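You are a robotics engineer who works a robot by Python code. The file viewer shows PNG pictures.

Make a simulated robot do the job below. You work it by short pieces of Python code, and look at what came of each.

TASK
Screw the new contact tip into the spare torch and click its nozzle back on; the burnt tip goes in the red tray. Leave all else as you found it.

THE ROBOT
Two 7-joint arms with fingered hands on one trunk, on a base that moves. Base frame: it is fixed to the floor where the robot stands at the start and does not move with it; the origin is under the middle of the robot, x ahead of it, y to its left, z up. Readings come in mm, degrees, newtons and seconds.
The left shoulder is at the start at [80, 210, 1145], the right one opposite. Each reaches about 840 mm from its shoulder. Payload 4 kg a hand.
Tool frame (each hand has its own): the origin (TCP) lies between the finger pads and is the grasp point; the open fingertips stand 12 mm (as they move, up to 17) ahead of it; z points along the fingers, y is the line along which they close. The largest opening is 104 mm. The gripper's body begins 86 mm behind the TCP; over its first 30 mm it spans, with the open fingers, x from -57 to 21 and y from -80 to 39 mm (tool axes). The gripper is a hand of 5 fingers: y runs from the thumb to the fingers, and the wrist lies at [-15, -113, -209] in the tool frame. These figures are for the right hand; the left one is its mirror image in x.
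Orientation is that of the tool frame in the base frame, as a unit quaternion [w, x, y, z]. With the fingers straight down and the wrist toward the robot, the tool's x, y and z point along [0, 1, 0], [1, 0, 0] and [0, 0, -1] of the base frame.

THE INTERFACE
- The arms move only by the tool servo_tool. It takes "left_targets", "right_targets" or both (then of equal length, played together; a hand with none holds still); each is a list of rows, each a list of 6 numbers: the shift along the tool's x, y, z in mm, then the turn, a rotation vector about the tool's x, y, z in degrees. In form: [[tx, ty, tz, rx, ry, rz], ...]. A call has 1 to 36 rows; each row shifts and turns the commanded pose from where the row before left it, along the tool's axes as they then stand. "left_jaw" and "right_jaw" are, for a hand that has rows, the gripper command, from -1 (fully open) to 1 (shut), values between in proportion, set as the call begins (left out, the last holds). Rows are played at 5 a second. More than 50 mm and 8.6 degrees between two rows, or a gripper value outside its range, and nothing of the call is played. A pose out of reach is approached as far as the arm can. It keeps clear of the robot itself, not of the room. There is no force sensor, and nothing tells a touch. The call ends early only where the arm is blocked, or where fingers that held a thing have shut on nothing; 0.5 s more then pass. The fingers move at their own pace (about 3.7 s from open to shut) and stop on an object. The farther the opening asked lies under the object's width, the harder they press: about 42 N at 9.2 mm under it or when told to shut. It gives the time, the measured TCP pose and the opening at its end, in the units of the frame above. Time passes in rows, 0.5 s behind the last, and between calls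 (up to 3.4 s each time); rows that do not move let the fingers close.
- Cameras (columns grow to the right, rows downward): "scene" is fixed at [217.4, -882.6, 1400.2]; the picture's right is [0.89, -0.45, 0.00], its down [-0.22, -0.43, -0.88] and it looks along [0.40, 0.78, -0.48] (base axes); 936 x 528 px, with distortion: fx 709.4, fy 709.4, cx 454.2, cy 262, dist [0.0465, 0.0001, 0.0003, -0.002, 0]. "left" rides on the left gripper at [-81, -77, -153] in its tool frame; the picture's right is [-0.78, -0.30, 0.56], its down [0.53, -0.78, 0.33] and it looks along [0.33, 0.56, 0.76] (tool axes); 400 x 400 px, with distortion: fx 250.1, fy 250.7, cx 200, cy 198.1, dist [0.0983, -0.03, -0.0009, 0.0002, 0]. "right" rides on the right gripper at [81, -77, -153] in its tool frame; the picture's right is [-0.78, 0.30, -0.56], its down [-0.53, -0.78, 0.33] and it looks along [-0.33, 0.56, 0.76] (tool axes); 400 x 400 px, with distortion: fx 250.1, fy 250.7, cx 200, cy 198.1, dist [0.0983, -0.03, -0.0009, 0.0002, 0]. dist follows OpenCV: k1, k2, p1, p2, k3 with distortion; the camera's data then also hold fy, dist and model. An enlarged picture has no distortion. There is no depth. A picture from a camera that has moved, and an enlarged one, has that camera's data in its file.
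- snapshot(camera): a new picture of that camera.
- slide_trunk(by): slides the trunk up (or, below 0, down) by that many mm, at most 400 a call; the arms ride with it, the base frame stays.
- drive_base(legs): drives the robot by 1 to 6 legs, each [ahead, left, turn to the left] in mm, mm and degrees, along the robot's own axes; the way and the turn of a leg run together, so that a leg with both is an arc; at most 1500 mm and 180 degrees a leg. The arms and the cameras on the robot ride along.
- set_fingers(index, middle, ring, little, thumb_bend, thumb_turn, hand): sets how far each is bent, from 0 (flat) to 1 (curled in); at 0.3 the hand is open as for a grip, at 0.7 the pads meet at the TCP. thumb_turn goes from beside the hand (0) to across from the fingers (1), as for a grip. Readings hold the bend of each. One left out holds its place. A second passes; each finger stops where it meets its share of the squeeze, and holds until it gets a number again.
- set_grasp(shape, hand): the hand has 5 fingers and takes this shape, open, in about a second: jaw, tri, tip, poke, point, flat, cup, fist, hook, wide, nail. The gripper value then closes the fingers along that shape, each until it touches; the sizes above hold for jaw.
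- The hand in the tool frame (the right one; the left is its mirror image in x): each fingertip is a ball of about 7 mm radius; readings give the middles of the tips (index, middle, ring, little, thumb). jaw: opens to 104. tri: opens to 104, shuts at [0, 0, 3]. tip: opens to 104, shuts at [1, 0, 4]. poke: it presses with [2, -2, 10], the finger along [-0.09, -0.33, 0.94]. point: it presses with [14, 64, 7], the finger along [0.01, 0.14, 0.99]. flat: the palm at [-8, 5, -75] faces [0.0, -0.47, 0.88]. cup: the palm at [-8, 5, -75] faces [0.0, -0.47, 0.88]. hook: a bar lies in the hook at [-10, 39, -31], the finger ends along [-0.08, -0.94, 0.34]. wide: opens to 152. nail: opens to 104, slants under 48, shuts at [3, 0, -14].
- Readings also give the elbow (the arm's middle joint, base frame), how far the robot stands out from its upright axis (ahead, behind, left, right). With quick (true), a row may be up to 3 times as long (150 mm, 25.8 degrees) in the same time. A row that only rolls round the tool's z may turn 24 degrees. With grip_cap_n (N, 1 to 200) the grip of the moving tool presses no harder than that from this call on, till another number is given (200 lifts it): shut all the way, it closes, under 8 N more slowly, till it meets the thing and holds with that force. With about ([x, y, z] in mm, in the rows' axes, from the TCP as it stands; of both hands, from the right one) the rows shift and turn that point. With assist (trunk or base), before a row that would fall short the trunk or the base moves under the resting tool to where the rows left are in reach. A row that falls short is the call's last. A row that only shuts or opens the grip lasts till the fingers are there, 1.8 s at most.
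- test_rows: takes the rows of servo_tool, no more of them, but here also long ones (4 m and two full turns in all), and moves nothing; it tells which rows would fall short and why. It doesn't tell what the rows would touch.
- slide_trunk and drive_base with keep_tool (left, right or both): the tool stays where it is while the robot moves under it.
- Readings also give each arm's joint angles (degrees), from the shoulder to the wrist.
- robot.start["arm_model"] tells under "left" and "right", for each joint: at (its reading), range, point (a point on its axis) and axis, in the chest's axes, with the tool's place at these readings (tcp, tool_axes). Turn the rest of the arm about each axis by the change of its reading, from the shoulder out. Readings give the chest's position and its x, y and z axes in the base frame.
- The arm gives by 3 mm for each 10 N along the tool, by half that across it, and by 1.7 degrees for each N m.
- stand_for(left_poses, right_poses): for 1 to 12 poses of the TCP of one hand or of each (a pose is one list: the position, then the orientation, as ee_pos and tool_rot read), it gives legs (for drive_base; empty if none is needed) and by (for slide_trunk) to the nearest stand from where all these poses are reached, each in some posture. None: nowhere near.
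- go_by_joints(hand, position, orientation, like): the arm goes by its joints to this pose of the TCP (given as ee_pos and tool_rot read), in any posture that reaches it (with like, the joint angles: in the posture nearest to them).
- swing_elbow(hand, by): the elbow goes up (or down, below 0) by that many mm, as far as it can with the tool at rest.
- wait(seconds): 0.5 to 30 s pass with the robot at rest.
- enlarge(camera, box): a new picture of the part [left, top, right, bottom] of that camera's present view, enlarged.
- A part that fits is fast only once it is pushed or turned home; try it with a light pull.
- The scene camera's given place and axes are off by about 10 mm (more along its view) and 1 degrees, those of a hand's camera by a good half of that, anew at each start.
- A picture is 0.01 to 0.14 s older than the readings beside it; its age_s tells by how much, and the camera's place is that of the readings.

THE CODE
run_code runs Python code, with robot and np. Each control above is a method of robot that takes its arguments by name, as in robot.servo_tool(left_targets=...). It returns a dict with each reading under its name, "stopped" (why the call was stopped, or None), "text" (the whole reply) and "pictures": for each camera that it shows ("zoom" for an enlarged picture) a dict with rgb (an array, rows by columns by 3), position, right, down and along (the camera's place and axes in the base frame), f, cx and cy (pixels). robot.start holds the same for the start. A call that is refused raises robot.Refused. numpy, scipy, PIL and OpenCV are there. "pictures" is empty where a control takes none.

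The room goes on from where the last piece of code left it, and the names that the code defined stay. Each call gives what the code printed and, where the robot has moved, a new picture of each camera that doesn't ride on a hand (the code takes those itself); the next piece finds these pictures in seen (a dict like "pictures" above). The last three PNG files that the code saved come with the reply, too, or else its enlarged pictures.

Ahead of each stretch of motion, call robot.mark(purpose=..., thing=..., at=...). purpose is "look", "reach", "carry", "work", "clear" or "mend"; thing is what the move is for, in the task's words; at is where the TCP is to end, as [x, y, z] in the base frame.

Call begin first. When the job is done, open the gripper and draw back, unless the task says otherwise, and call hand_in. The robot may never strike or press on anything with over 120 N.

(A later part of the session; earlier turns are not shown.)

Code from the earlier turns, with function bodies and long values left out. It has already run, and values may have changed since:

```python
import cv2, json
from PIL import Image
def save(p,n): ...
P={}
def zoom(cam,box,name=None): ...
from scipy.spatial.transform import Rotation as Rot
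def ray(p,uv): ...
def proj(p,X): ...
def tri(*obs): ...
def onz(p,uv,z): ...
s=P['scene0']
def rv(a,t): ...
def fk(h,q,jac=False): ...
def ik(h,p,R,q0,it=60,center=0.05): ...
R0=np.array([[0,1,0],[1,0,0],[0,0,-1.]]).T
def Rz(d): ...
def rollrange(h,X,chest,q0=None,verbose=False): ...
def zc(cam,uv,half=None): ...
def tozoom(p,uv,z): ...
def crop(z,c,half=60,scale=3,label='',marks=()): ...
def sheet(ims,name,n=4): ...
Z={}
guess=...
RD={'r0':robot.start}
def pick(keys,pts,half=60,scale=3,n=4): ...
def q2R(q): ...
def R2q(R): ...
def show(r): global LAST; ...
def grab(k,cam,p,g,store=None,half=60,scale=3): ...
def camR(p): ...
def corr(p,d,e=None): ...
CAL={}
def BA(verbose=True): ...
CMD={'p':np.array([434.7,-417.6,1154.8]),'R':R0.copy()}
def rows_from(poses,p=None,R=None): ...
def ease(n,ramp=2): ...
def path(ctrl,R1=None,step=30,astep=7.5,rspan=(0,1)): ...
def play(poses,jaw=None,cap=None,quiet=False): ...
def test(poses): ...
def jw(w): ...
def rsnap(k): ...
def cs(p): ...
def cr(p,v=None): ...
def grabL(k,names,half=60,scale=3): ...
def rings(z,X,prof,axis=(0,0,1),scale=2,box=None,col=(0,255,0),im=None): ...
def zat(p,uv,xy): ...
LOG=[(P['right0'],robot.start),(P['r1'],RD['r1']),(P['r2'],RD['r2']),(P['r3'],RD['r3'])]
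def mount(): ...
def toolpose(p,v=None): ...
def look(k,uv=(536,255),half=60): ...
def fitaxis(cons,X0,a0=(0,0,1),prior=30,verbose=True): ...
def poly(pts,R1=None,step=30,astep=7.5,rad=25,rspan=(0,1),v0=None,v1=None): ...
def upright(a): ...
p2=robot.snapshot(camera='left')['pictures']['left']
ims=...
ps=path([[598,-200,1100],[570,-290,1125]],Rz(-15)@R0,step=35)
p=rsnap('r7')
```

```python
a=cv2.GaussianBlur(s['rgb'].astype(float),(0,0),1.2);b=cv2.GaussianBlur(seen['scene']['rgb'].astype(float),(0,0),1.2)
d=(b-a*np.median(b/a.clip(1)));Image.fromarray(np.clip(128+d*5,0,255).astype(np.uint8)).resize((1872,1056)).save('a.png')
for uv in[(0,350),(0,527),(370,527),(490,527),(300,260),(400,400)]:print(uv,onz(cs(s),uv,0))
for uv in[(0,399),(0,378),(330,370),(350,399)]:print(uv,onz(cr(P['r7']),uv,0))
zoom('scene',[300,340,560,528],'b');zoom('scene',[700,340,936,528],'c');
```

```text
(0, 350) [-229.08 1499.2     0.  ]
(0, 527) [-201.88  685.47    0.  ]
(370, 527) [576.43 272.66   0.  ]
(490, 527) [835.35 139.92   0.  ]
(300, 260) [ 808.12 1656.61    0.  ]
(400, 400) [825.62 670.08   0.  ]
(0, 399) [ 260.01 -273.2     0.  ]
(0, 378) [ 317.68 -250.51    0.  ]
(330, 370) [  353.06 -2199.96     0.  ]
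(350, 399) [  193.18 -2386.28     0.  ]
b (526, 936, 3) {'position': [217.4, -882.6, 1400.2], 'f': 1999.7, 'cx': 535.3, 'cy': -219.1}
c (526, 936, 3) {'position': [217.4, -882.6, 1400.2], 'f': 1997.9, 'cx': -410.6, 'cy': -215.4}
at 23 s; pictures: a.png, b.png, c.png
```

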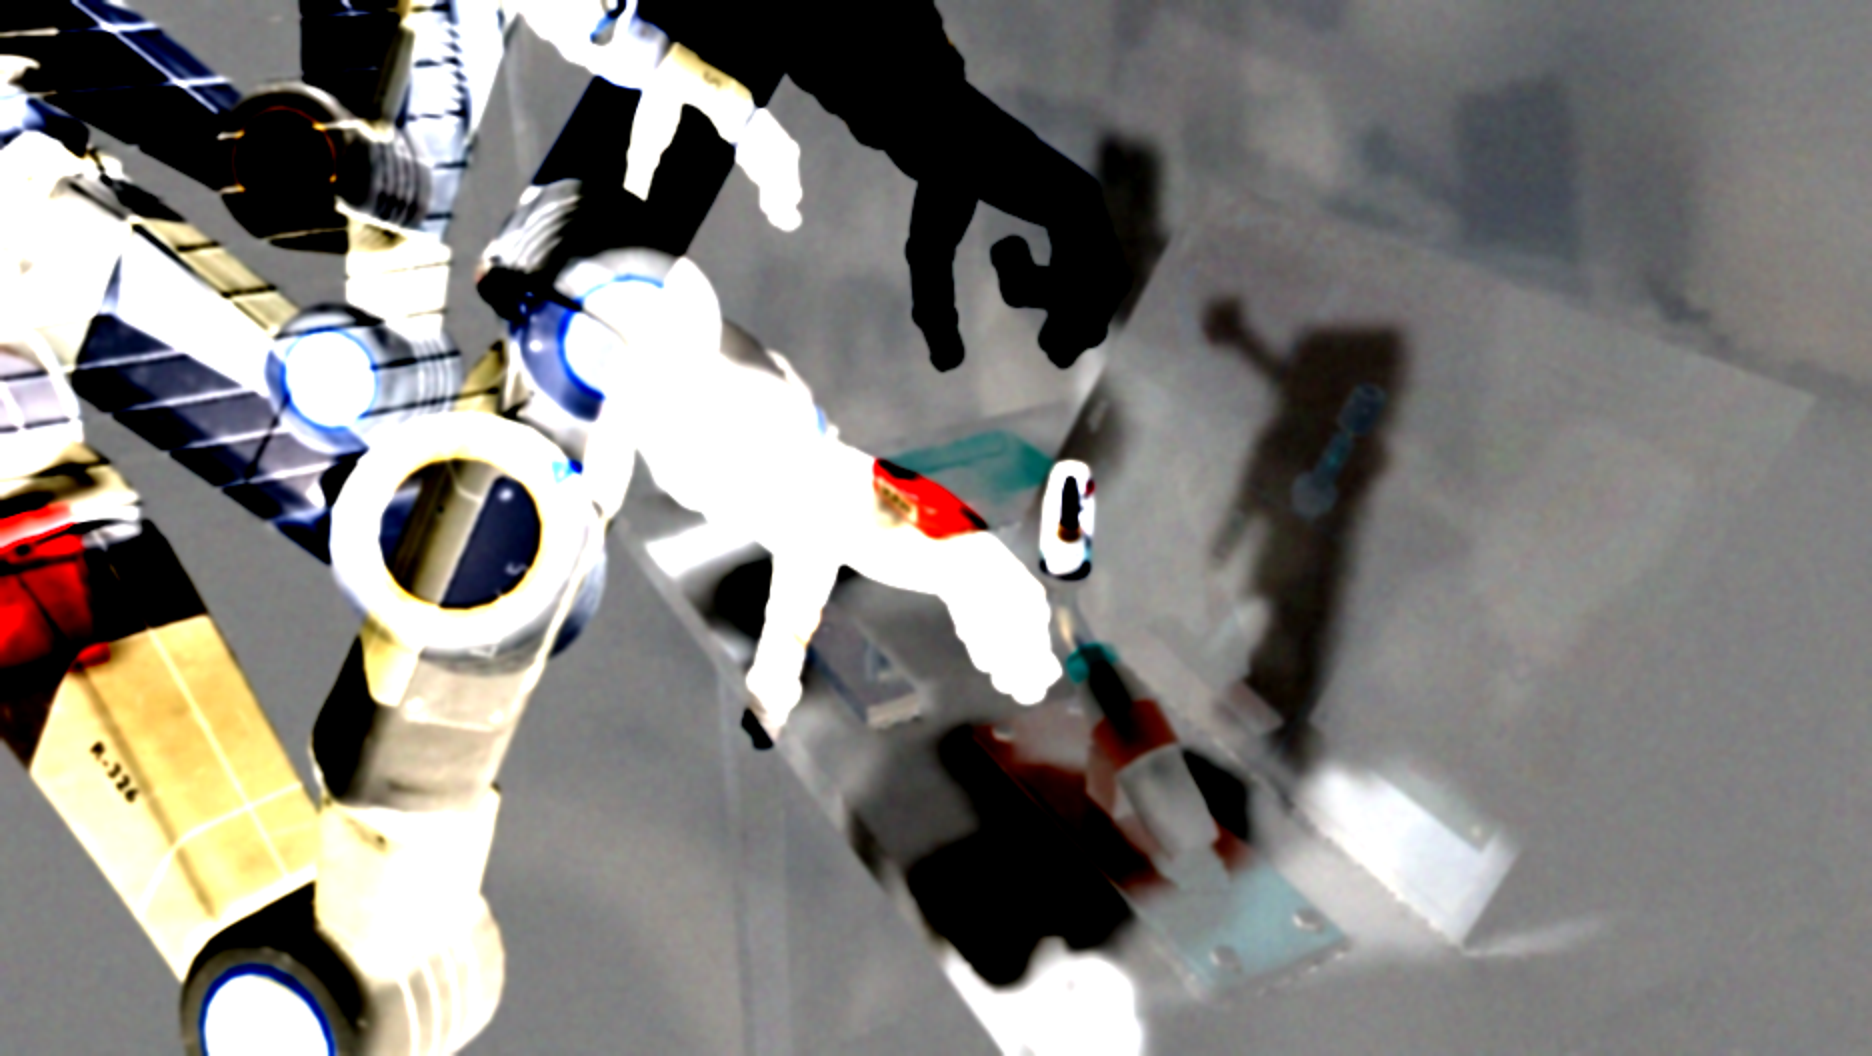

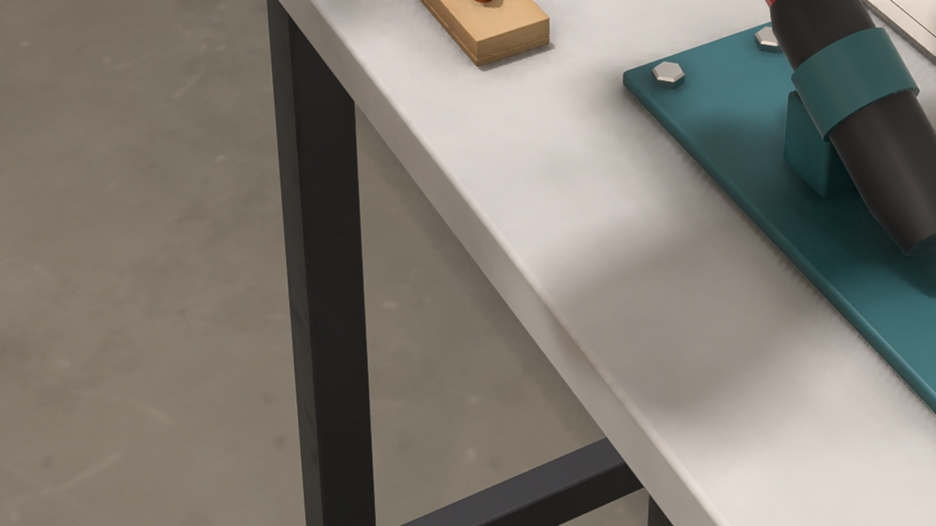

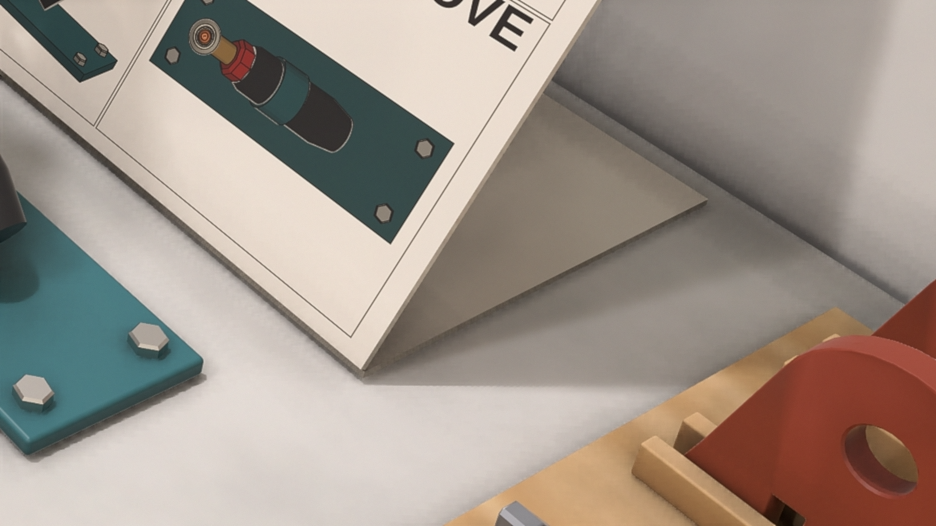

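```python
G=np.array([-0.4,2.0,3.3]);TH=-5
def Rg(yaw,th=None): return Rz(yaw)@R0@rv([1,0,0],np.radians(TH if th is None else th))
def gp(X,yaw): R=Rg(yaw);return np.array(X,float)-R@G,R
AX=np.array([586.75,-333.7])
t,R=toolpose(P['r7']);print(t,np.degrees(Rot.from_matrix(R@CMD['R'].T).as_rotvec()))
CMD['R']=Rz(0.25)@CMD['R']
for y0,y1 in[(-120,105),(-105,90)]:
    ps=[gp([*AX,1080],y0),gp([*AX,1044],y0)]+[gp([*AX,1044],y) for y in range(y0+15,y1+1,15)]
    test(ps)
ch=np.array(LAST['chest position']);q=LAST['right_joint angles']
for y in list(range(-15,-136,-15))+list(range(-120,106,15)):
    p_,R_=gp([*AX,1044],y);q,e,pts=ik('right',p_-ch,R_,q);print(y,q.round(0),round(e,1),(pts[3]+ch).round(0))
z=zc('scene',(536,262));Z['s','burnt0']=z
TP=[(0,2.8),(-9,5),(-27,5),(-27,6.5),(-35,10),(-55,10)]
Image.fromarray(rings(cs(z),CAL['L']['burnt'],TP,box=(370,90,570,450),scale=3)).save('a.png')
```

```text
[ 571.2  -287.71 1124.37] [-0.2  -0.14  0.09]
right hand would fall short: row 17 (row 17: joint 4 at its end (1 is at the shoulder); short by 1.0 mm and 4.0 degrees; no clear posture reaches the last pose from here; it does with the base 100.0 mm ahead and 0.0 to the left; it does with the tool turned by [-8.0, -13.0, -1.0] degrees about the base axes; with assist the robot looks for a place from which the rows are in reach)
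right fingertips at the last pose, as now bent (base frame): [[570.0, -309.0, 1045.0], [588.0, -305.0, 1045.0], [614.0, -341.0, 1101.0], [626.0, -340.0, 1108.0], [595.0, -366.0, 1040.0]]
every row is in reach
right fingertips at the last pose, as now bent (base frame): [[577.0, -306.0, 1045.0], [595.0, -306.0, 1045.0], [611.0, -348.0, 1101.0], [623.0, -350.0, 1108.0], [586.0, -367.0, 1040.0]]
-15 [ 51.  52. -53.  92.  26. -83.  27.] 0.0 [ 215. -398. 1084.]
-30 [ 47.  54. -56.  91.  18. -90.  45.] 0.0 [ 232. -395. 1093.]
-45 [ 42.  57. -58.  88.  12. -98.  61.] 0.0 [ 254. -387. 1106.]
-60 [  36.   61.  -58.   82.    9. -106.   74.] 0.0 [ 278. -374. 1120.]
-75 [  30.   64.  -58.   73.    9. -113.   87.] 0.0 [ 301. -357. 1135.]
-90 [  30.   84.  -86.   63.   45. -111.  115.] 0.0 [ 329. -377. 1242.]
-105 [  24.   89.  -96.   50.   60. -112.  126.] 0.0 [ 347. -349. 1273.]
-120 [  17.   90. -101.   35.   70. -114.  132.] 0.0 [ 362. -317. 1282.]
-135 [   8.   90. -119.   14.   90. -115.  134.] 0.0 [ 376. -268. 1288.]
-120 [  16.   93. -111.   35.   79. -111.  133.] 0.0 [ 363. -312. 1299.]
-105 [  23.   95. -108.   50.   73. -107.  128.] 0.0 [ 349. -342. 1306.]
-90 [  29.   95. -105.   63.   66. -102.  122.] 0.0 [ 332. -371. 1307.]
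-75 [  36.   94. -102.   73.   58.  -96.  113.] 0.0 [ 312. -400. 1300.]
-60 [ 43.  91. -98.  82.  51. -90. 101.] 0.0 [ 288. -427. 1285.]
-45 [ 50.  87. -94.  88.  46. -83.  87.] 0.0 [ 259. -451. 1264.]
-30 [ 56.  83. -90.  91.  44. -74.  71.] 0.0 [ 230. -468. 1241.]
-15 [ 62.  79. -86.  92.  48. -65.  50.] 0.0 [ 204. -478. 1219.]
0 [ 65.  76. -82.  89.  59. -59.  27.] 0.0 [ 187. -481. 1202.]
15 [ 65.  74. -78.  84.  72. -58.   0.] 0.0 [ 183. -478. 1187.]
30 [ 63.  71. -72.  76.  84. -63. -25.] 0.0 [ 192. -470. 1175.]
45 [ 59.  71. -67.  66.  92. -72. -46.] 0.0 [ 212. -459. 1172.]
60 [ 53.  73. -63.  54.  98. -82. -64.] 0.0 [ 239. -447. 1181.]
75 [ 46.  77. -62.  40. 102. -92. -82.] 0.0 [ 272. -429. 1199.]
90 [  36.   82.  -62.   22.  102. -103. -101.] 0.0 [ 310. -398. 1224.]
105 [  25.   87.  -60.    2.   95. -111. -122.] 6.4 [ 344. -352. 1249.]
at 23 s; pictures: scene, a.png
```

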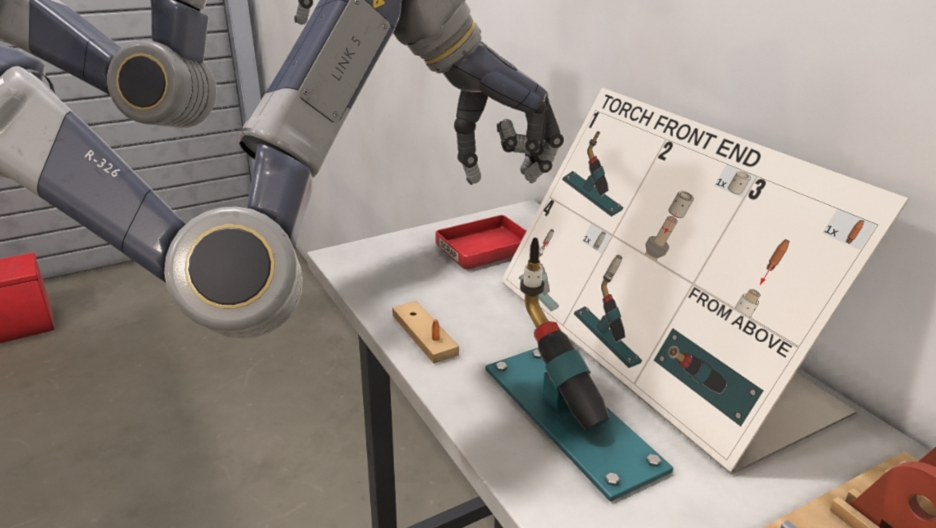

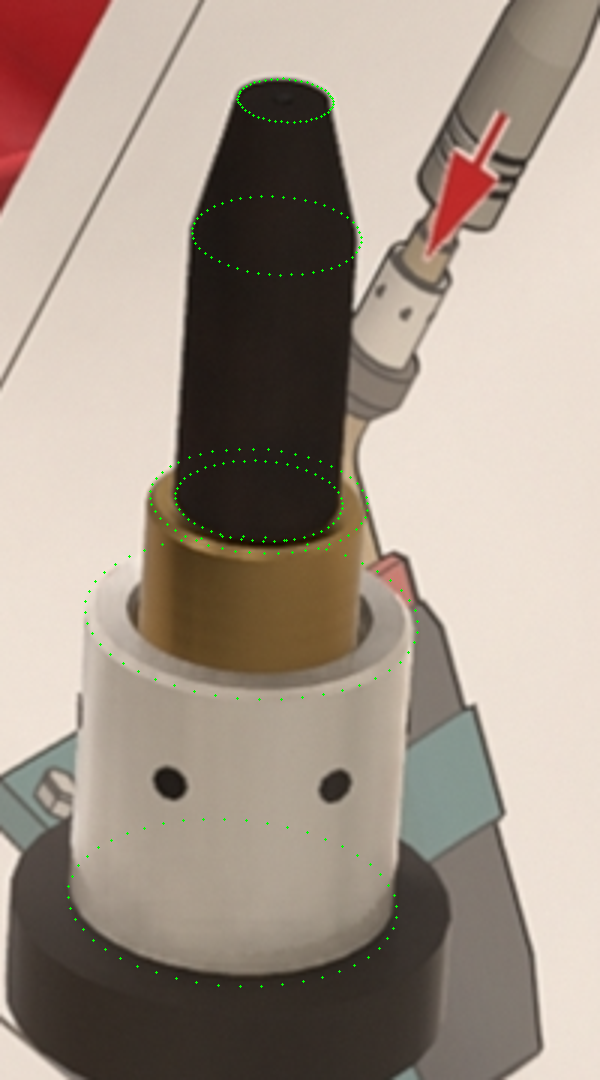

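```python
CMD['p']=CMD['p']+0.7*(t-CMD['p'])
p1,R1=gp([*AX,1076],-100)
robot.mark(purpose='reach',thing='burnt tip',at=gp([*AX,1044],-100)[0].tolist())
r=play(path([[584,-328,1115],p1],R1),jaw=jw(26),cap=15)
look('r8',(536,250),50);
for n in CAL['L']:print(n,proj(cr(P['r8']),CAL['L'][n]))
```

```text
t 25.9 stopped None pos [586.5, -333.1, 1080.1] yaw -100.3 z [-0.014, -0.085, -0.996] w 26.3
 tips [[8.7, 19.7, 3.6], [-8.3, 20.3, 3.7], [-25.0, -7.1, -54.9], [-36.8, -7.8, -62.1], [0.2, -20.6, 2.9]] bend [0.6, 0.6, 0.95, 0.96, 0.6, 1.0]
 q [26.7, 89.9, -88.4, 55.7, 53.7, -115.9, 120.6] elbow [340.1, -361.6, 1274.9] chest [2.6, -1.5, 1274.6]
 cmd [ 587.54 -331.52 1079.11] err [-1.04 -1.58  0.99] rot err [ 0.04 -0.11 -0.33]
cam in tool [  81.34  -77.71 -152.01] vs cmd [  80.85  -75.25 -153.03]
 tool by cam [ 586.03 -332.31 1079.39] [ 0.04  0.01 -0.44]
b1 [130.82 297.24]
b2 [ 90.18 289.8 ]
b3 [157.49 176.  ]
b4 [129.24 163.  ]
burnt [184.36 248.13]
c1 [ 10.1 122.1]
c2 [  -0.76 -159.24]
c3 [ 65.73 200.81]
c4 [-103.85  282.77]
c5 [ 14.34 314.44]
c6 [-69.52 511.98]
noz [187.68 246.78]
tip [159.1  382.09]
at 26 s; pictures: scene, right.png, c.png
```

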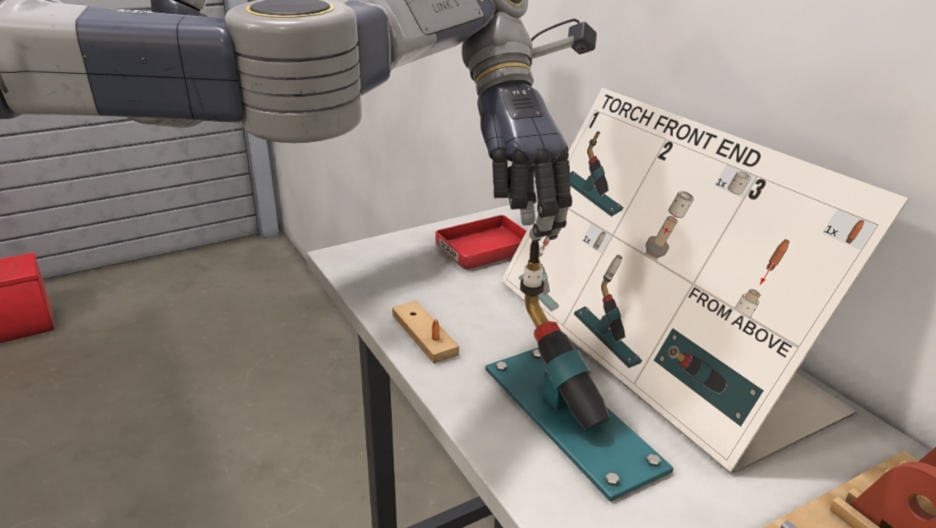

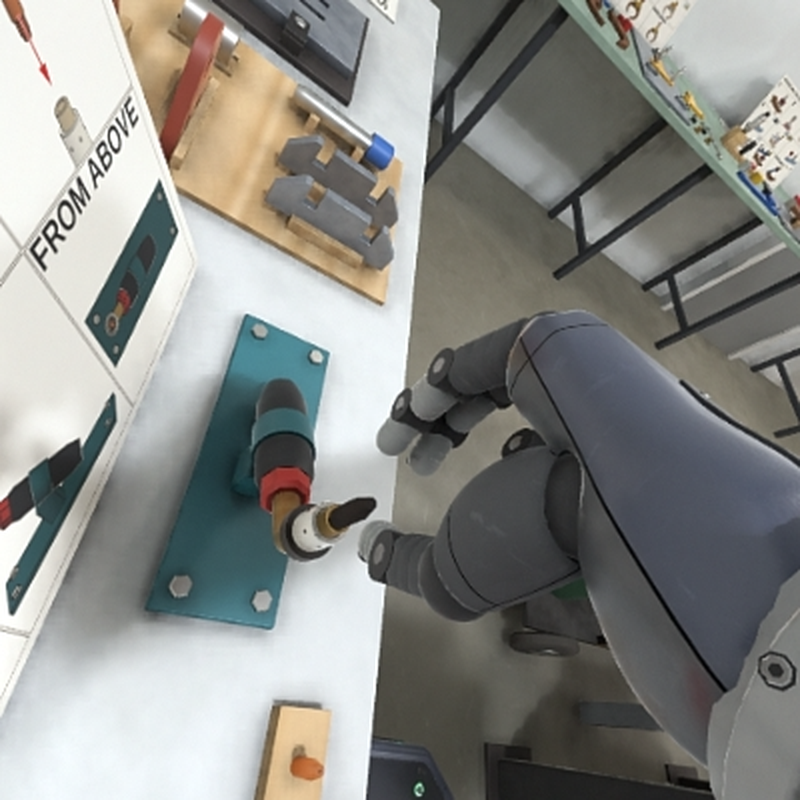

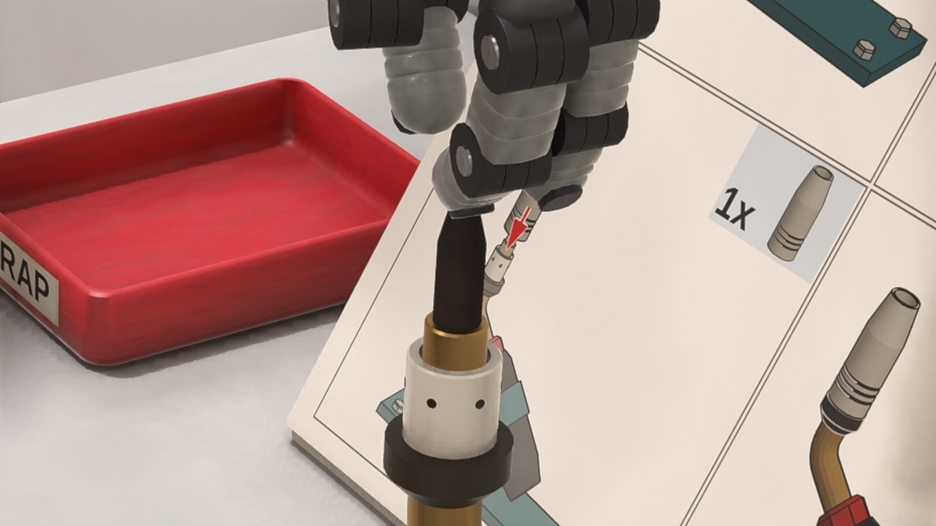

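```python
ims=grabL('r8',['burnt','tip','b1','b2','b3','b4','c1','c3']);sheet(ims,'a.png')
def tiles(cam,boxes,name,n=3,gam=0.7):
    ims=[robot.enlarge(camera=cam,box=b)['pictures']['zoom']['rgb'] for b in boxes]
    sheet([(255*(i/255.)**gam).astype(np.uint8) for i in ims],name,n)
tiles('right',[[200,50,300,150],[280,100,400,220],[190,140,290,240],[180,290,290,400],[270,290,380,400],[60,0,220,160]],'b.png')
```

```text
at 26 s; pictures: a.png, b.png
```

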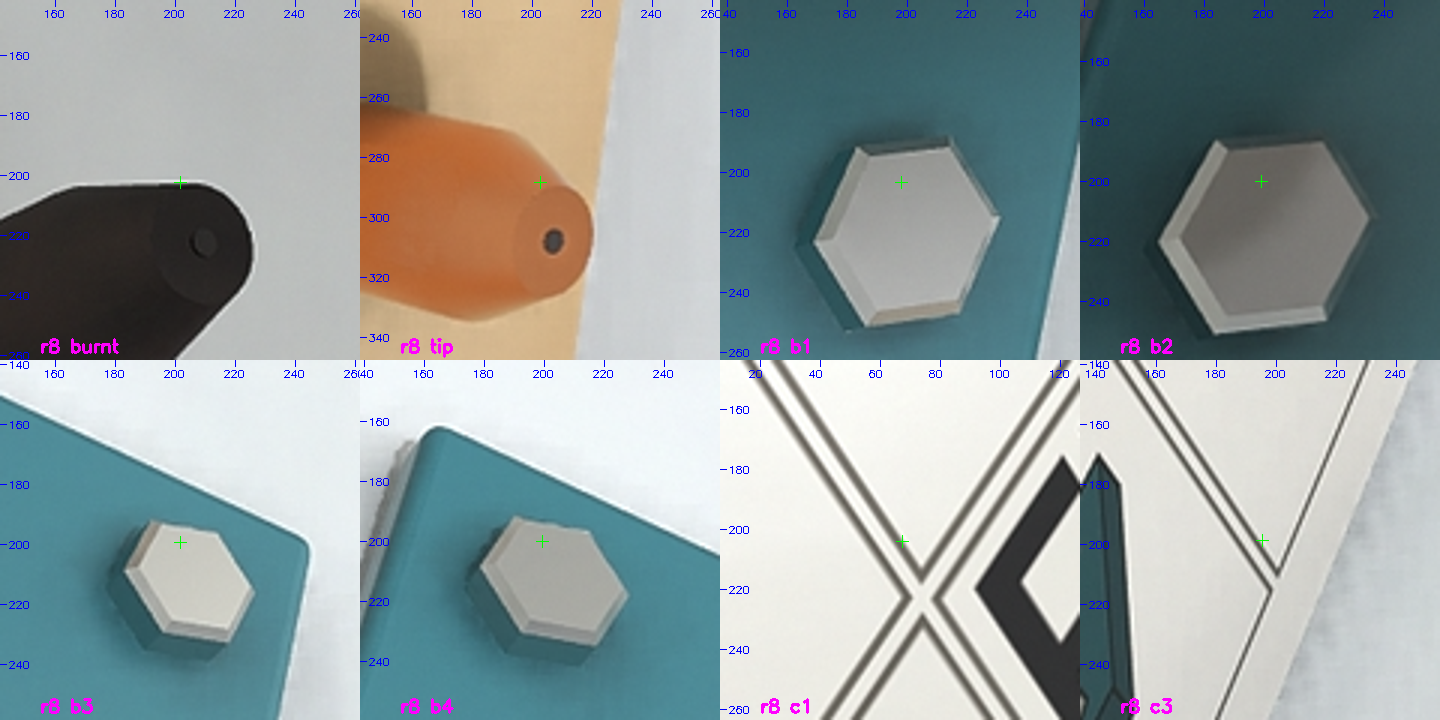

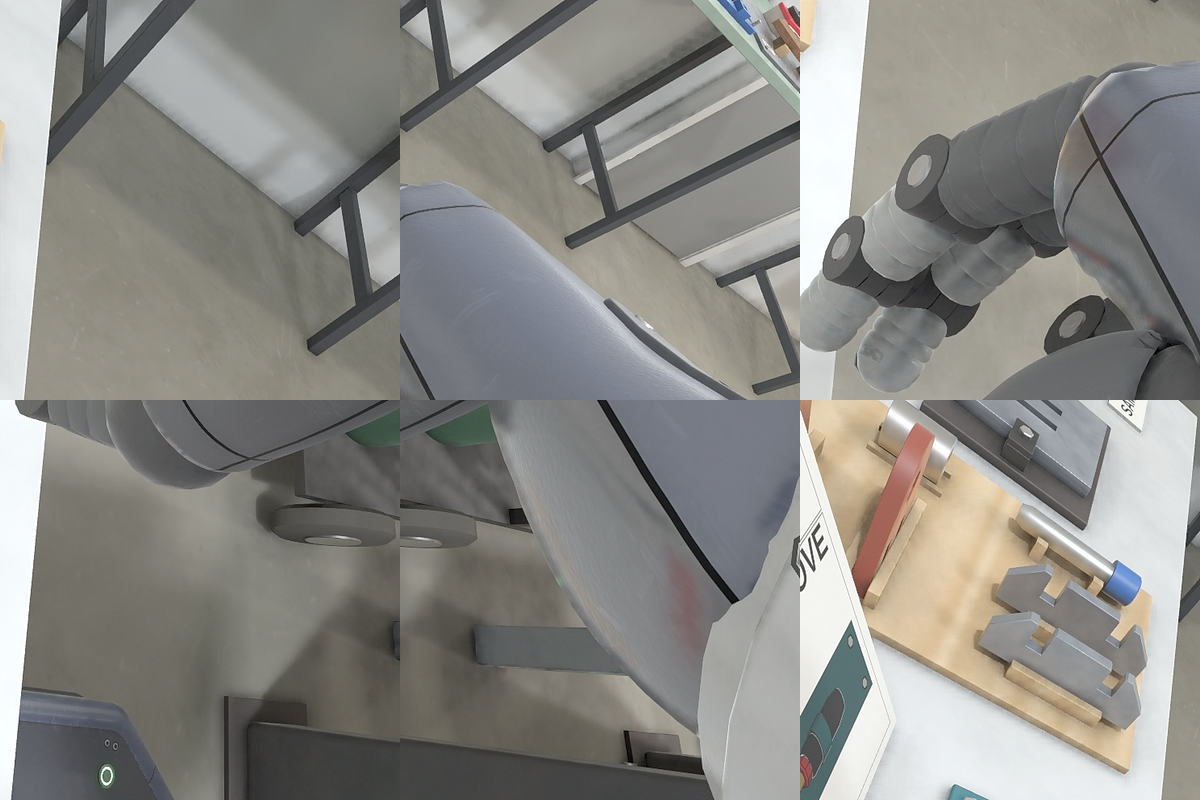

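```python
pick([('r8',n) for n in guess['r8']],[(204,243),(553.5,241),(913,229),(1275,226),(196,578),(556,576),(922,598),(1275,582)])
import inspect
BA()
for v in('r8',):
    t,R=toolpose(Z[v,'b1'],v);print(v,Z[v,'b1']['position']-P[v]['position'],t,R.T@(CAL['L']['burnt']+[0,0,15]-t))
print(mount())
```

```text
cost 29.756251290341364 scene [ -8.87   2.52 -11.96  -0.48   0.32  -0.05] [1.53 0.99 1.51 0.07 0.13 0.08] 
right [  1.18  -3.02 -11.22  -0.19   0.07  -0.18] [0.48 0.57 0.72 0.09 0.08 0.11]
r0 [-0.23 -0.49 -0.35 -0.03  0.05 -0.03]
r1 [ 0.42  0.01 -0.23  0.01 -0.06  0.09]
r2 [-0.24 -0.15 -0.04 -0.05  0.07 -0.09]
r3 [-0.27  0.49  0.6   0.05  0.02 -0.06]
r8 [ 0.4  -0.5   0.08 -0.06 -0.04  0.11]
b1 [ 560.69 -318.36  894.3 ] [0.45 0.42 0.67]
b2 [ 612.53 -316.82  894.3 ] [0.49 0.46 0.67]
b3 [ 566.6  -517.48  894.38] [0.44 0.44 0.67]
b4 [ 618.62 -515.8   894.27] [0.49 0.47 0.67]
burnt [ 587.17 -332.42 1060.87] [0.39 0.37 0.57]
c1 [ 743.4  -412.74 1005.89] [0.57 0.59 0.6 ]
c2 [ 813.11 -543.76 1119.24] [0.78 0.77 0.62]
c3 [ 677.94 -414.94  892.64] [0.51 0.5  0.7 ]
c4 [ 739.05 -279.02 1005.88] [0.67 0.66 0.65]
c5 [ 673.65 -281.15  892.5 ] [0.64 0.58 0.77]
c6 [ 669.45 -147.88  892.37] [0.9  0.83 0.91]
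noz [ 587.11 -332.37 1065.72] [0.39 0.38 0.54]
tip [ 514.45 -237.03  922.2 ] [0.57 0.52 0.64]
big []
tips [ -4.44   0.09  -4.88   1.75  -1.3    1.21  -3.08   2.86   1.2    4.33  -0.2   12.03   6.8    4.63  11.48   9.19  16.2  -15.25   0.52   2.07  -0.97   0.33
   3.39   1.02]
r8 [0. 0. 0.] [ 586.69 -333.14 1079.47] [ 0.35 -1.11  3.51]
(array([  81.49,  -77.03, -152.87]), array([[-0.78, -0.54, -0.33],
       [ 0.3 , -0.78,  0.56],
       [-0.56,  0.33,  0.76]]), array([  82.14,  -77.07, -152.7 ]))
at 26 s; pictures: none, as the robot has not moved
```

```python
AX=np.array([587.1,-332.6])
CMD['p']=t.copy();CMD['R']=Rz(-0.3)@CMD['R']
p1,R1=gp([*AX,1044],-100)
r=play(path([p1+[0,0,20],p1],R1,step=12))
def hold(n): return [(CMD['p'],CMD['R'])]*n
def grip(k,uv=(536,255),X=None,prof=None):
    p=robot.snapshot(camera='right')['pictures']['right'];P[k]=p;RD[k]=LAST;LOG.append((p,LAST))
    z=zc('right',(190,243),33);Z[k,'grip']=z;zs=zc('scene',uv);Z['s',k]=zs
    t,R=toolpose(z);print(' by cam: G at',t+R@G,'cmd G',CMD['p']+CMD['R']@G,'rot',np.degrees(Rot.from_matrix(R@CMD['R'].T).as_rotvec()))
    a=crop(z,(200,200),200,2);b=crop(zs,(468,263),200,2)
    Image.fromarray((255*(np.hstack([a,b])/255.)**.75).astype(np.uint8)).save(k+'.png');return t,R
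grip('g0');
```

```text
t 27.0 stopped None pos [587.7, -330.4, 1047.8] yaw -99.8 z [-0.017, -0.083, -0.996] w 26.3
 tips [[8.7, 19.7, 3.6], [-8.3, 20.3, 3.7], [-25.0, -7.1, -54.9], [-36.8, -7.8, -62.1], [0.2, -20.6, 2.9]] bend [0.6, 0.6, 0.95, 0.96, 0.6, 1.0]
 q [26.2, 88.5, -93.7, 55.0, 56.8, -111.4, 123.1] elbow [343.6, -358.7, 1272.4] chest [4.3, -1.2, 1275.6]
 cmd [ 587.89 -330.42 1047.11] err [-0.19  0.02  0.69] rot err [0.18 0.13 0.23]
 by cam: G at [ 587.03 -332.37 1044.86] cmd G [ 587.1 -332.6 1044. ] rot [0.09 0.1  0.27]
at 27 s; pictures: scene, g0.png
```

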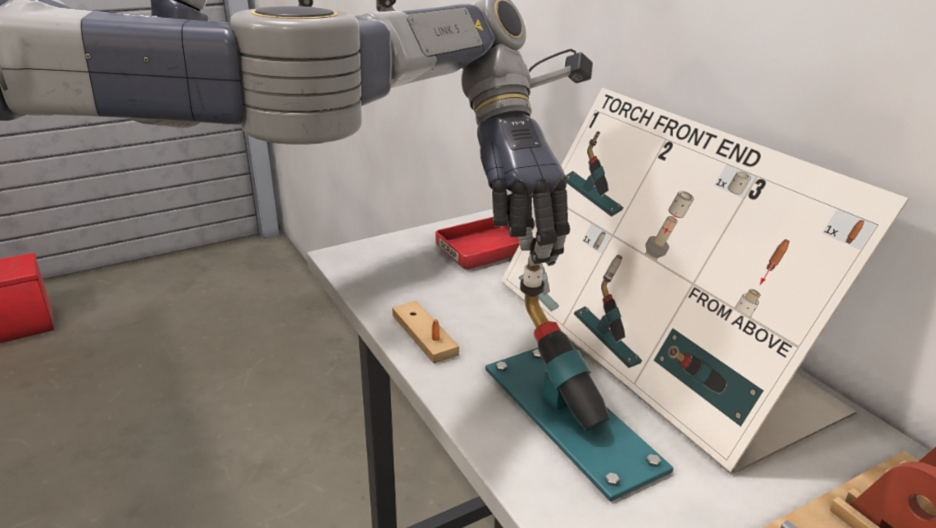

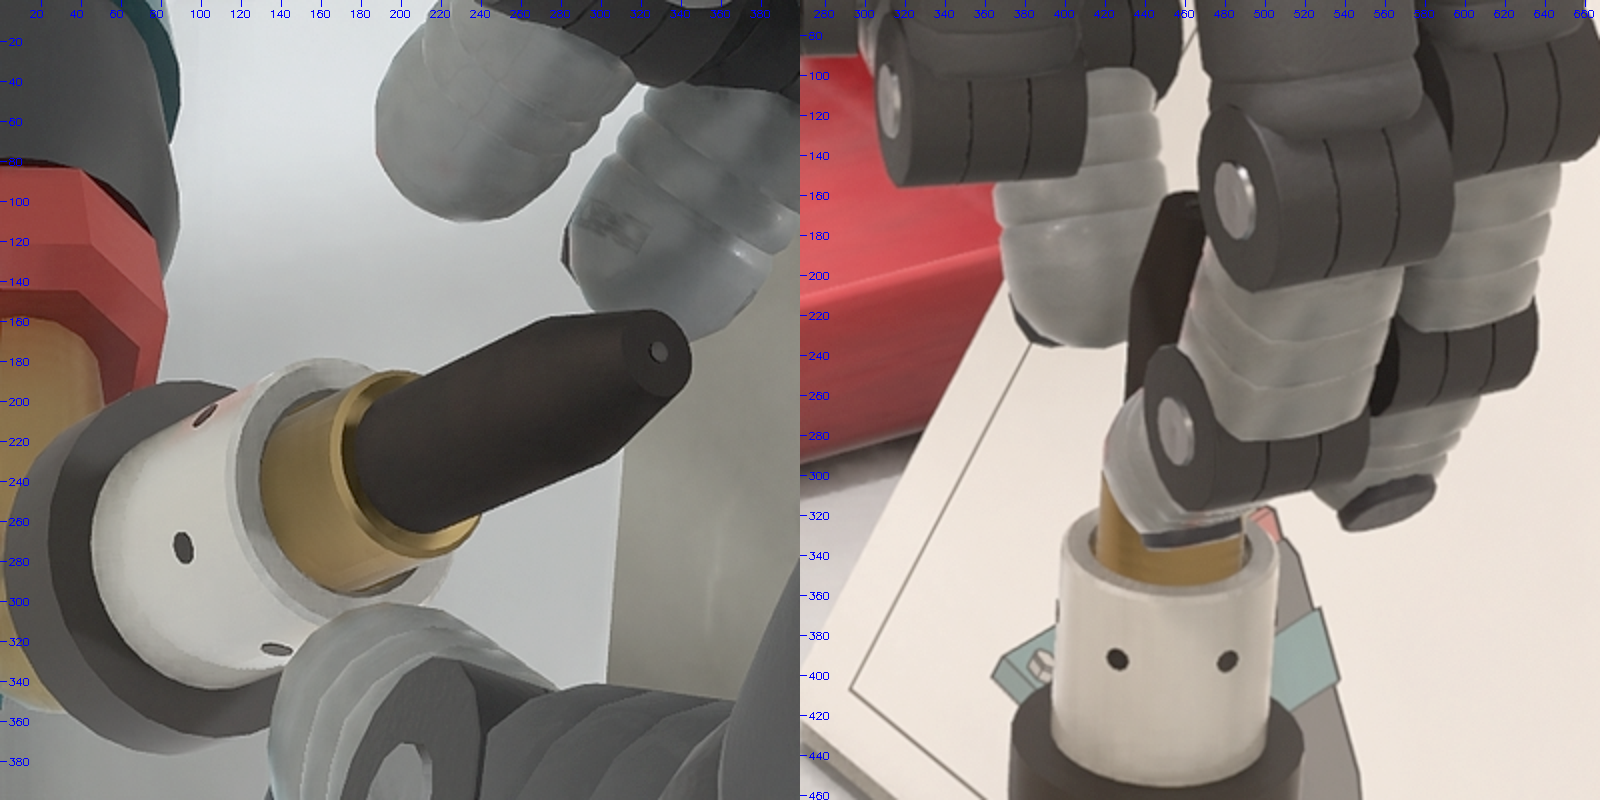

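```python
r=play(hold(1),jaw=1,cap=15)
grip('g1');
```

```text
t 28.5 stopped None pos [588.0, -330.7, 1048.0] yaw -99.8 z [-0.017, -0.083, -0.996] w 1.9
 tips [[8.2, 3.5, 3.6], [-8.9, 6.7, 3.7], [-24.6, -6.4, -56.4], [-35.7, -8.4, -64.4], [0.7, -9.4, 1.9]] bend [0.7, 0.7, 0.96, 0.97, 0.68, 1.0]
 q [26.1, 88.5, -93.7, 55.0, 56.7, -111.5, 123.1] elbow [343.6, -358.7, 1272.4] chest [4.5, -1.4, 1275.5]
 cmd [ 587.89 -330.42 1047.11] err [ 0.11 -0.28  0.89] rot err [0.18 0.13 0.23]
 by cam: G at [ 587.38 -332.73 1045.03] cmd G [ 587.1 -332.6 1044. ] rot [0.06 0.07 0.25]
at 28 s; pictures: scene, g1.png
```

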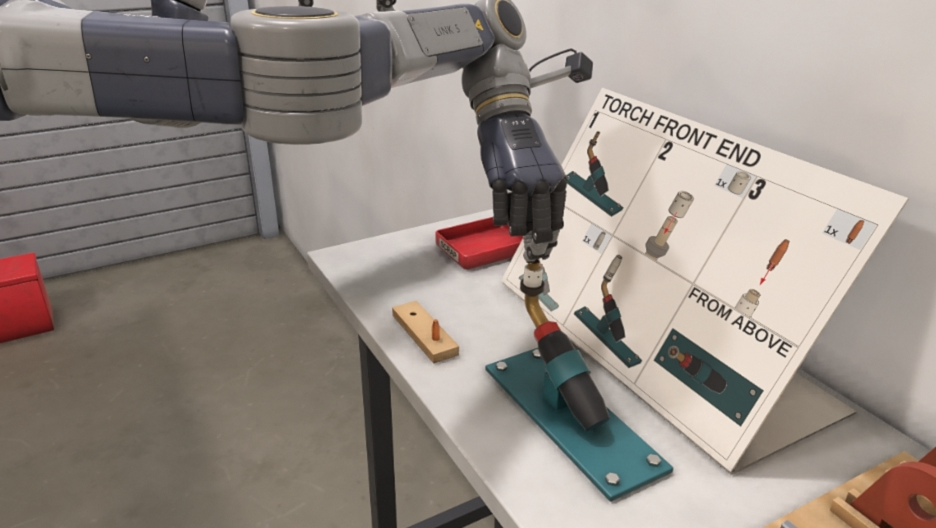

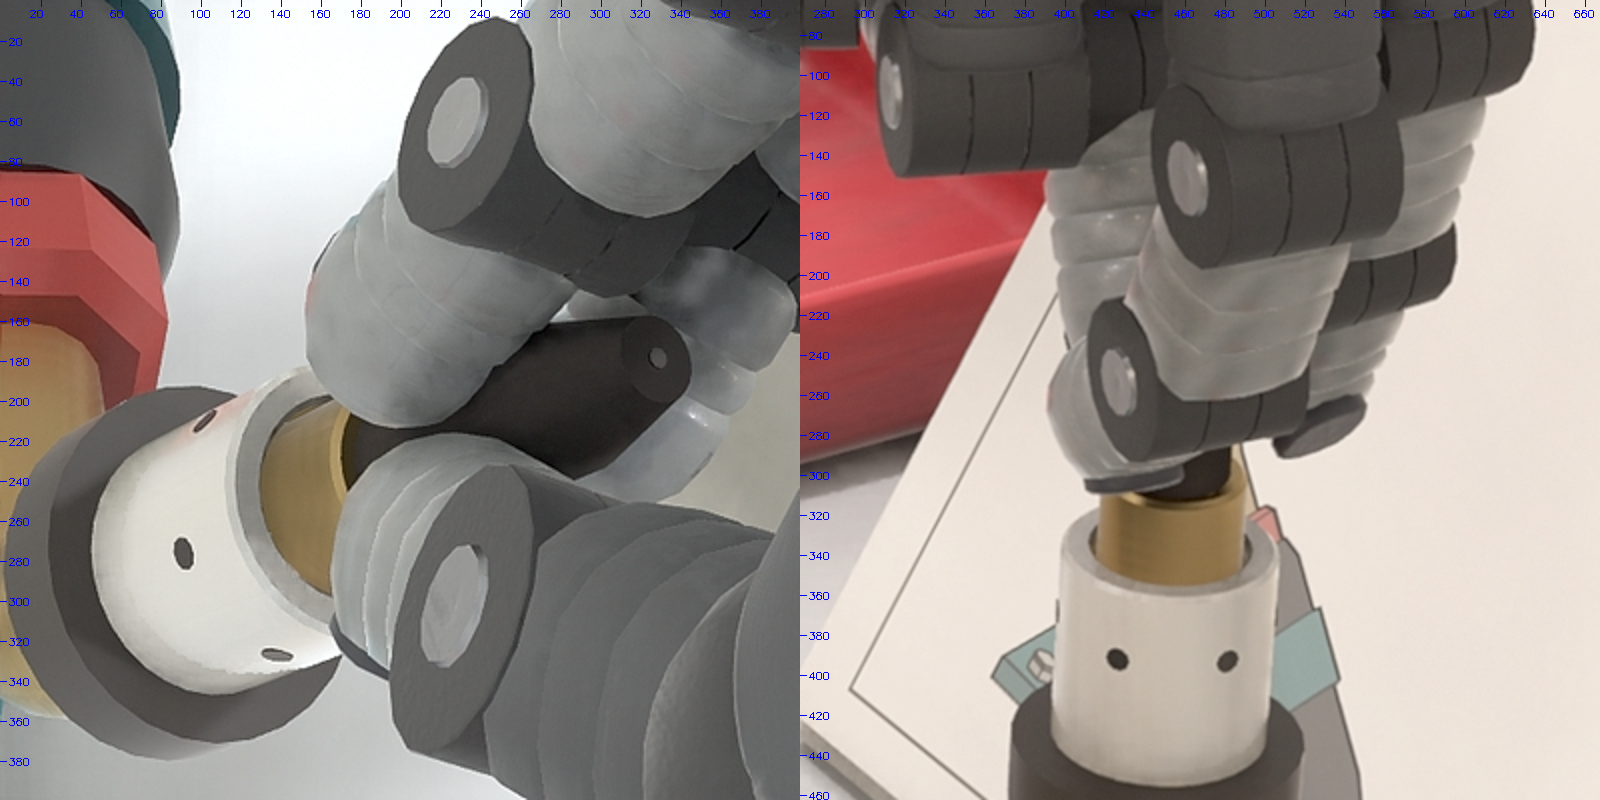

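```python
AX=np.array([587.15,-332.5]);G=np.array([-0.7,1.7,3.3])
def turn(deg,dz=0,shift=(0,0,0),astep=8,C=None):
    C=np.array([*AX,0]) if C is None else C
    for n in range(1,37):
        u=ease(n,1)
        if np.diff(np.r_[0,u]).max()*abs(deg)<=astep:break
    return [(C+Rz(a*deg)@(CMD['p']-C)+a*(np.array(shift)+[0,0,dz]),Rz(a*deg)@CMD['R']) for a in u]
ps=turn(100,0.3)
robot.mark(purpose='work',thing='burnt tip',at=ps[-1][0].tolist())
r=play(ps)
grip('g2');
```

```text
t 31.8 stopped None pos [584.3, -332.1, 1046.4] yaw 0.1 z [0.079, 0.003, -0.997] w 0.0
 tips [[10.1, 5.6, 3.7], [-9.4, -1.6, 0.8], [-25.7, -4.3, -64.8], [-36.6, -5.0, -70.9], [6.4, -3.6, 1.0]] bend [0.7, 0.72, 1.0, 1.0, 0.69, 0.99]
 q [64.8, 91.1, -97.2, 89.9, 68.3, -46.1, 35.4] elbow [188.0, -489.6, 1287.5] chest [2.6, -2.3, 1276.7]
 cmd [ 584.98 -332.13 1047.41] err [-0.68  0.03 -1.01] rot err [0.16 0.46 0.09]
 by cam: G at [ 586.38 -332.33 1042.95] cmd G [ 586.96 -332.83 1044.27] rot [ 0.17  0.44 -0.04]
at 32 s; pictures: scene, g2.png
```

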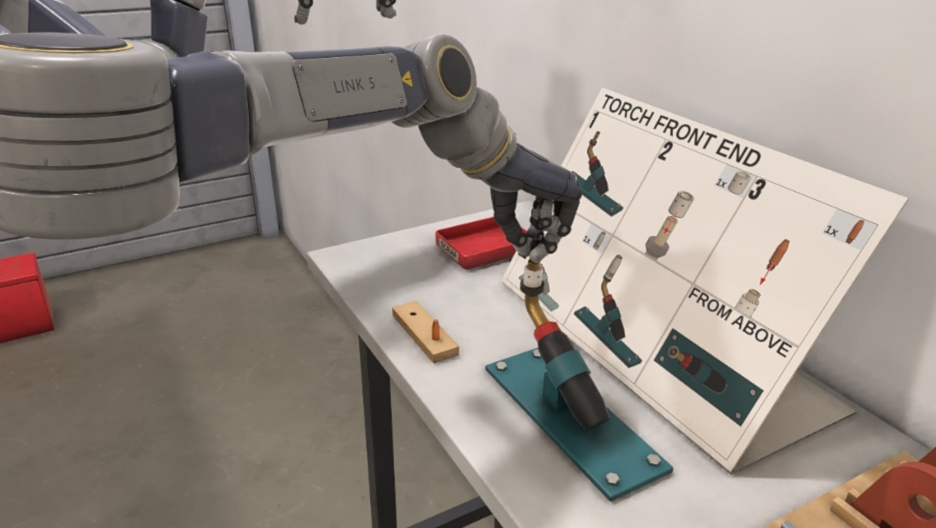

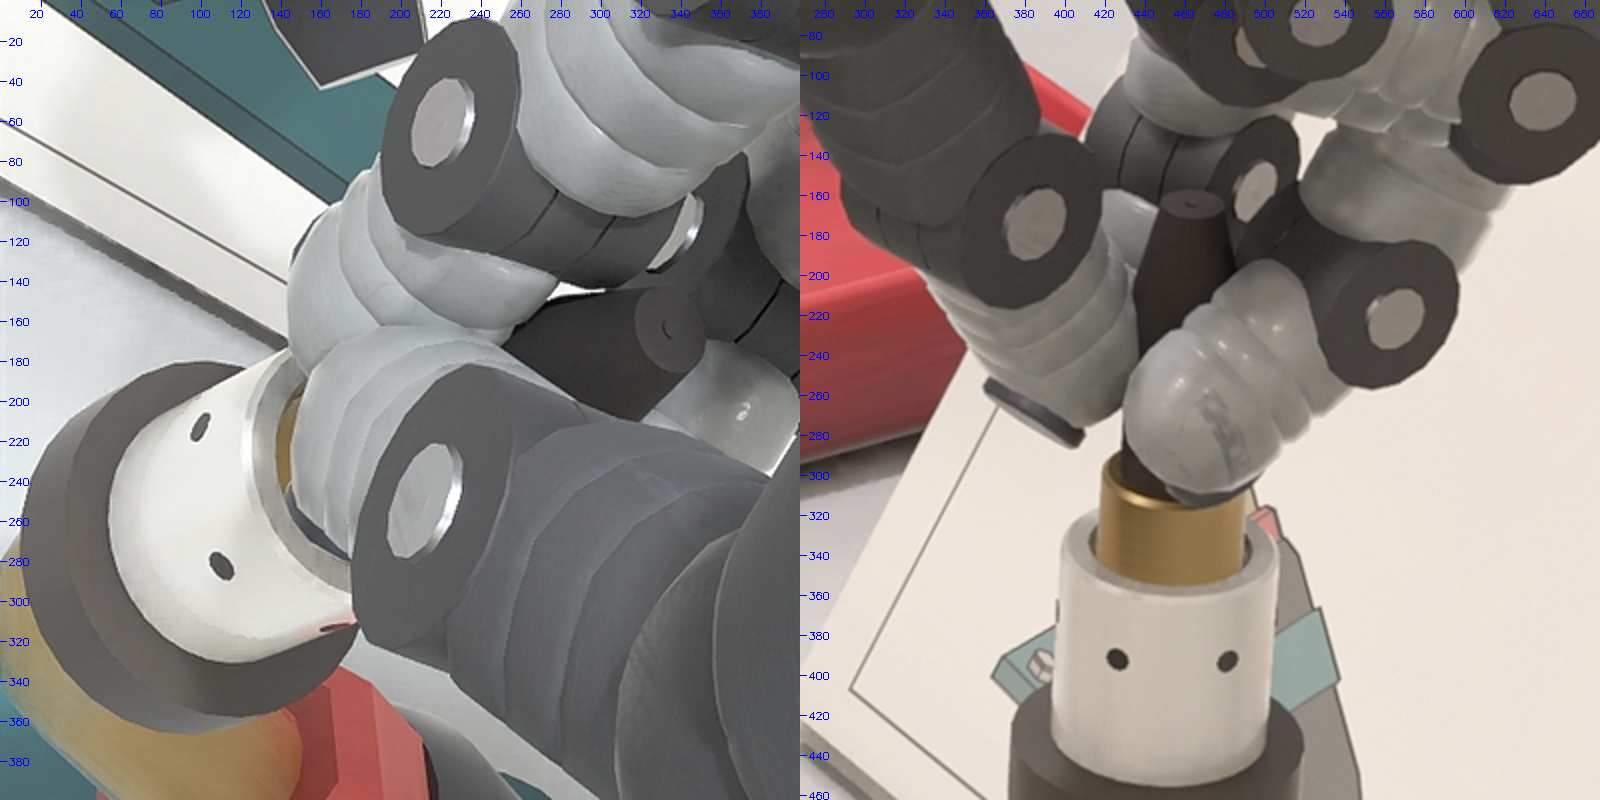

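```python
def patch(z,X,half=22,sc=12,gain=3):
    c=proj(cs(z),X);k=z['f']/4240
    M=np.array([[k/sc,0,c[0]-half*k],[0,k/sc,c[1]-half*k]])
    im=cv2.warpAffine(z['rgb'],M,(2*half*sc,)*2,flags=cv2.INTER_CUBIC|cv2.WARP_INVERSE_MAP)
    im=np.clip(im.astype(float)*gain,0,255).astype(np.uint8)
    cv2.drawMarker(im,(half*sc,half*sc),(0,255,0),cv2.MARKER_CROSS,10,1);return im
def zavg(cam,uv,half=None,n=6):
    zs=[zc(cam,uv,half) for i in range(n)];z=dict(zs[-1]);z['rgb']=np.mean([q['rgb'] for q in zs],0).round().astype(np.uint8);return z
B0=CAL['L']['burnt'].copy()
Z['s','g2b']=zavg('scene',(536,255))
sheet([patch(Z['s',k],B0) for k in('burnt0','g0','g2b')],'a.png',3)
print(Z['s','g2b']['f'],np.abs(Z['s','g2b']['rgb'].astype(int)-Z['s','g2']['rgb']).mean())
print(LAST['text'])
```

```text
4237.4 0.6219370511195607
time: 31.8
left_ee_pos: [519.4, 30.5, 1237.7]
left_tool_rot: [-0.001, 0.707, 0.707, 0.0]
left_width: 103.7
left_shape: jaw
left_bend: [0.3, 0.3, 0.3, 0.3, 0.3, 0.97]
left_fingertips: [[-6.7, 58.3, 2.6], [11.3, 59.7, 4.1], [28.3, 59.4, -0.2], [42.7, 57.5, -19.6], [0.4, -59.5, 1.9]]
left_joint angles: [-43.7, 74.0, 22.3, 89.1, -44.3, -115.5, -5.5]
left_elbow: [279.5, 7.8, 1176.2]
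right_ee_pos: [584.3, -332.1, 1046.4]
right_tool_rot: [0.027, 0.706, 0.707, 0.029]
right_width: 0.0
right_shape: tri
right_bend: [0.7, 0.72, 1.0, 1.0, 0.69, 0.99]
right_fingertips: [[10.1, 5.6, 3.7], [-9.4, -1.6, 0.8], [-25.7, -4.3, -64.8], [-36.6, -5.0, -70.9], [6.4, -3.6, 1.0]]
right_joint angles: [64.8, 91.1, -97.2, 89.9, 68.3, -46.1, 35.4]
right_elbow: [188.0, -489.6, 1287.5]
right joints allow a turn about the tool's z of: [160.0, -120.0]
trunk travel left (down, up): [-650.0, 190.0]
robot x, y, heading: [-1.1, -0.1, 0.1]
stands out: [625.0, 270.0, 299.0, 555.0]
chest position: [2.6, -2.3, 1276.7]
chest axes: [[1.0, 0.0, -0.0027], [0.0, 1.0, 0.0016], [0.0027, -0.0016, 1.0]]
at 32 s; pictures: a.png
```

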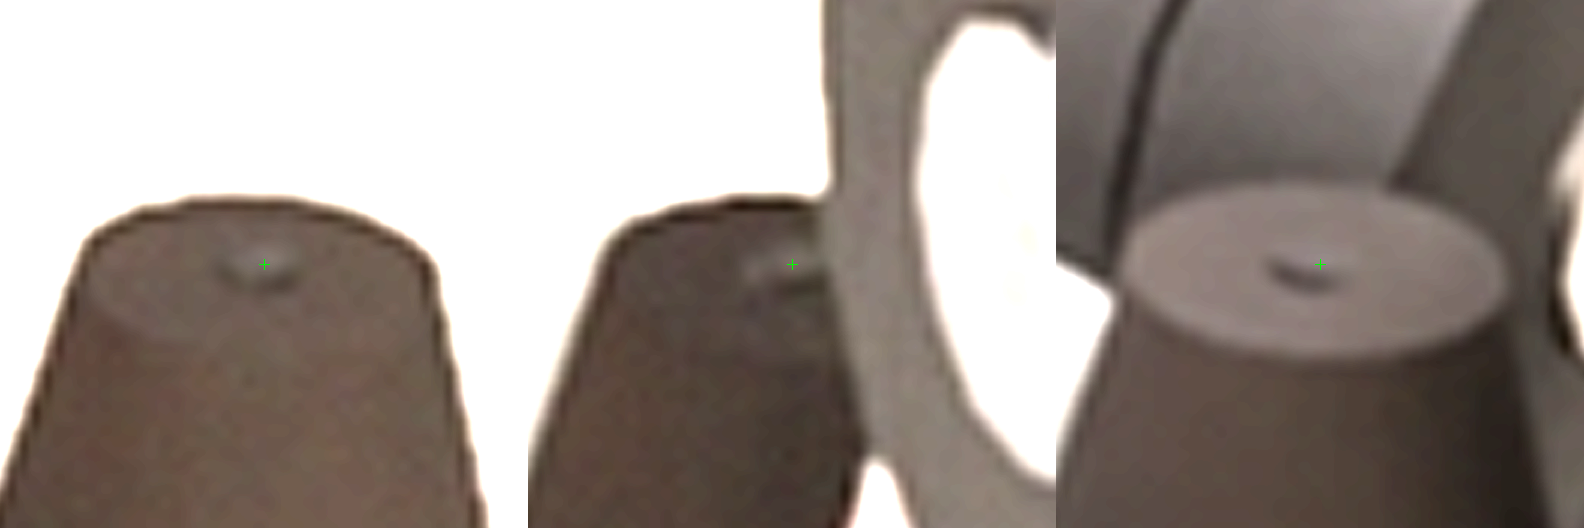

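```python
Z['g2b','grip']=zavg('right',(190,243),33,n=8)
def enh(z,c,half=60,sc=4):
    im=z['rgb'].astype(np.float32).mean(2);l=np.log(cv2.GaussianBlur(im,(0,0),0.8)+3)
    d=l-np.log(cv2.medianBlur(im.astype(np.uint8),15).astype(np.float32)+3)
    o=np.clip(128+d*700,0,255).astype(np.uint8)
    return crop({'rgb':np.dstack([o]*3)},c,half,sc)
sheet([enh(Z[k,'grip'],c) for k,c in(('g0',(290,200)),('g1',(290,200)),('g2b',(295,187)))]+[enh(Z['s',k],c) for k,c in(('burnt0',(460,170)),('g0',(460,210)),('g2b',(460,210)))],'a.png',3)
```

```text
at 32 s; pictures: a.png
```

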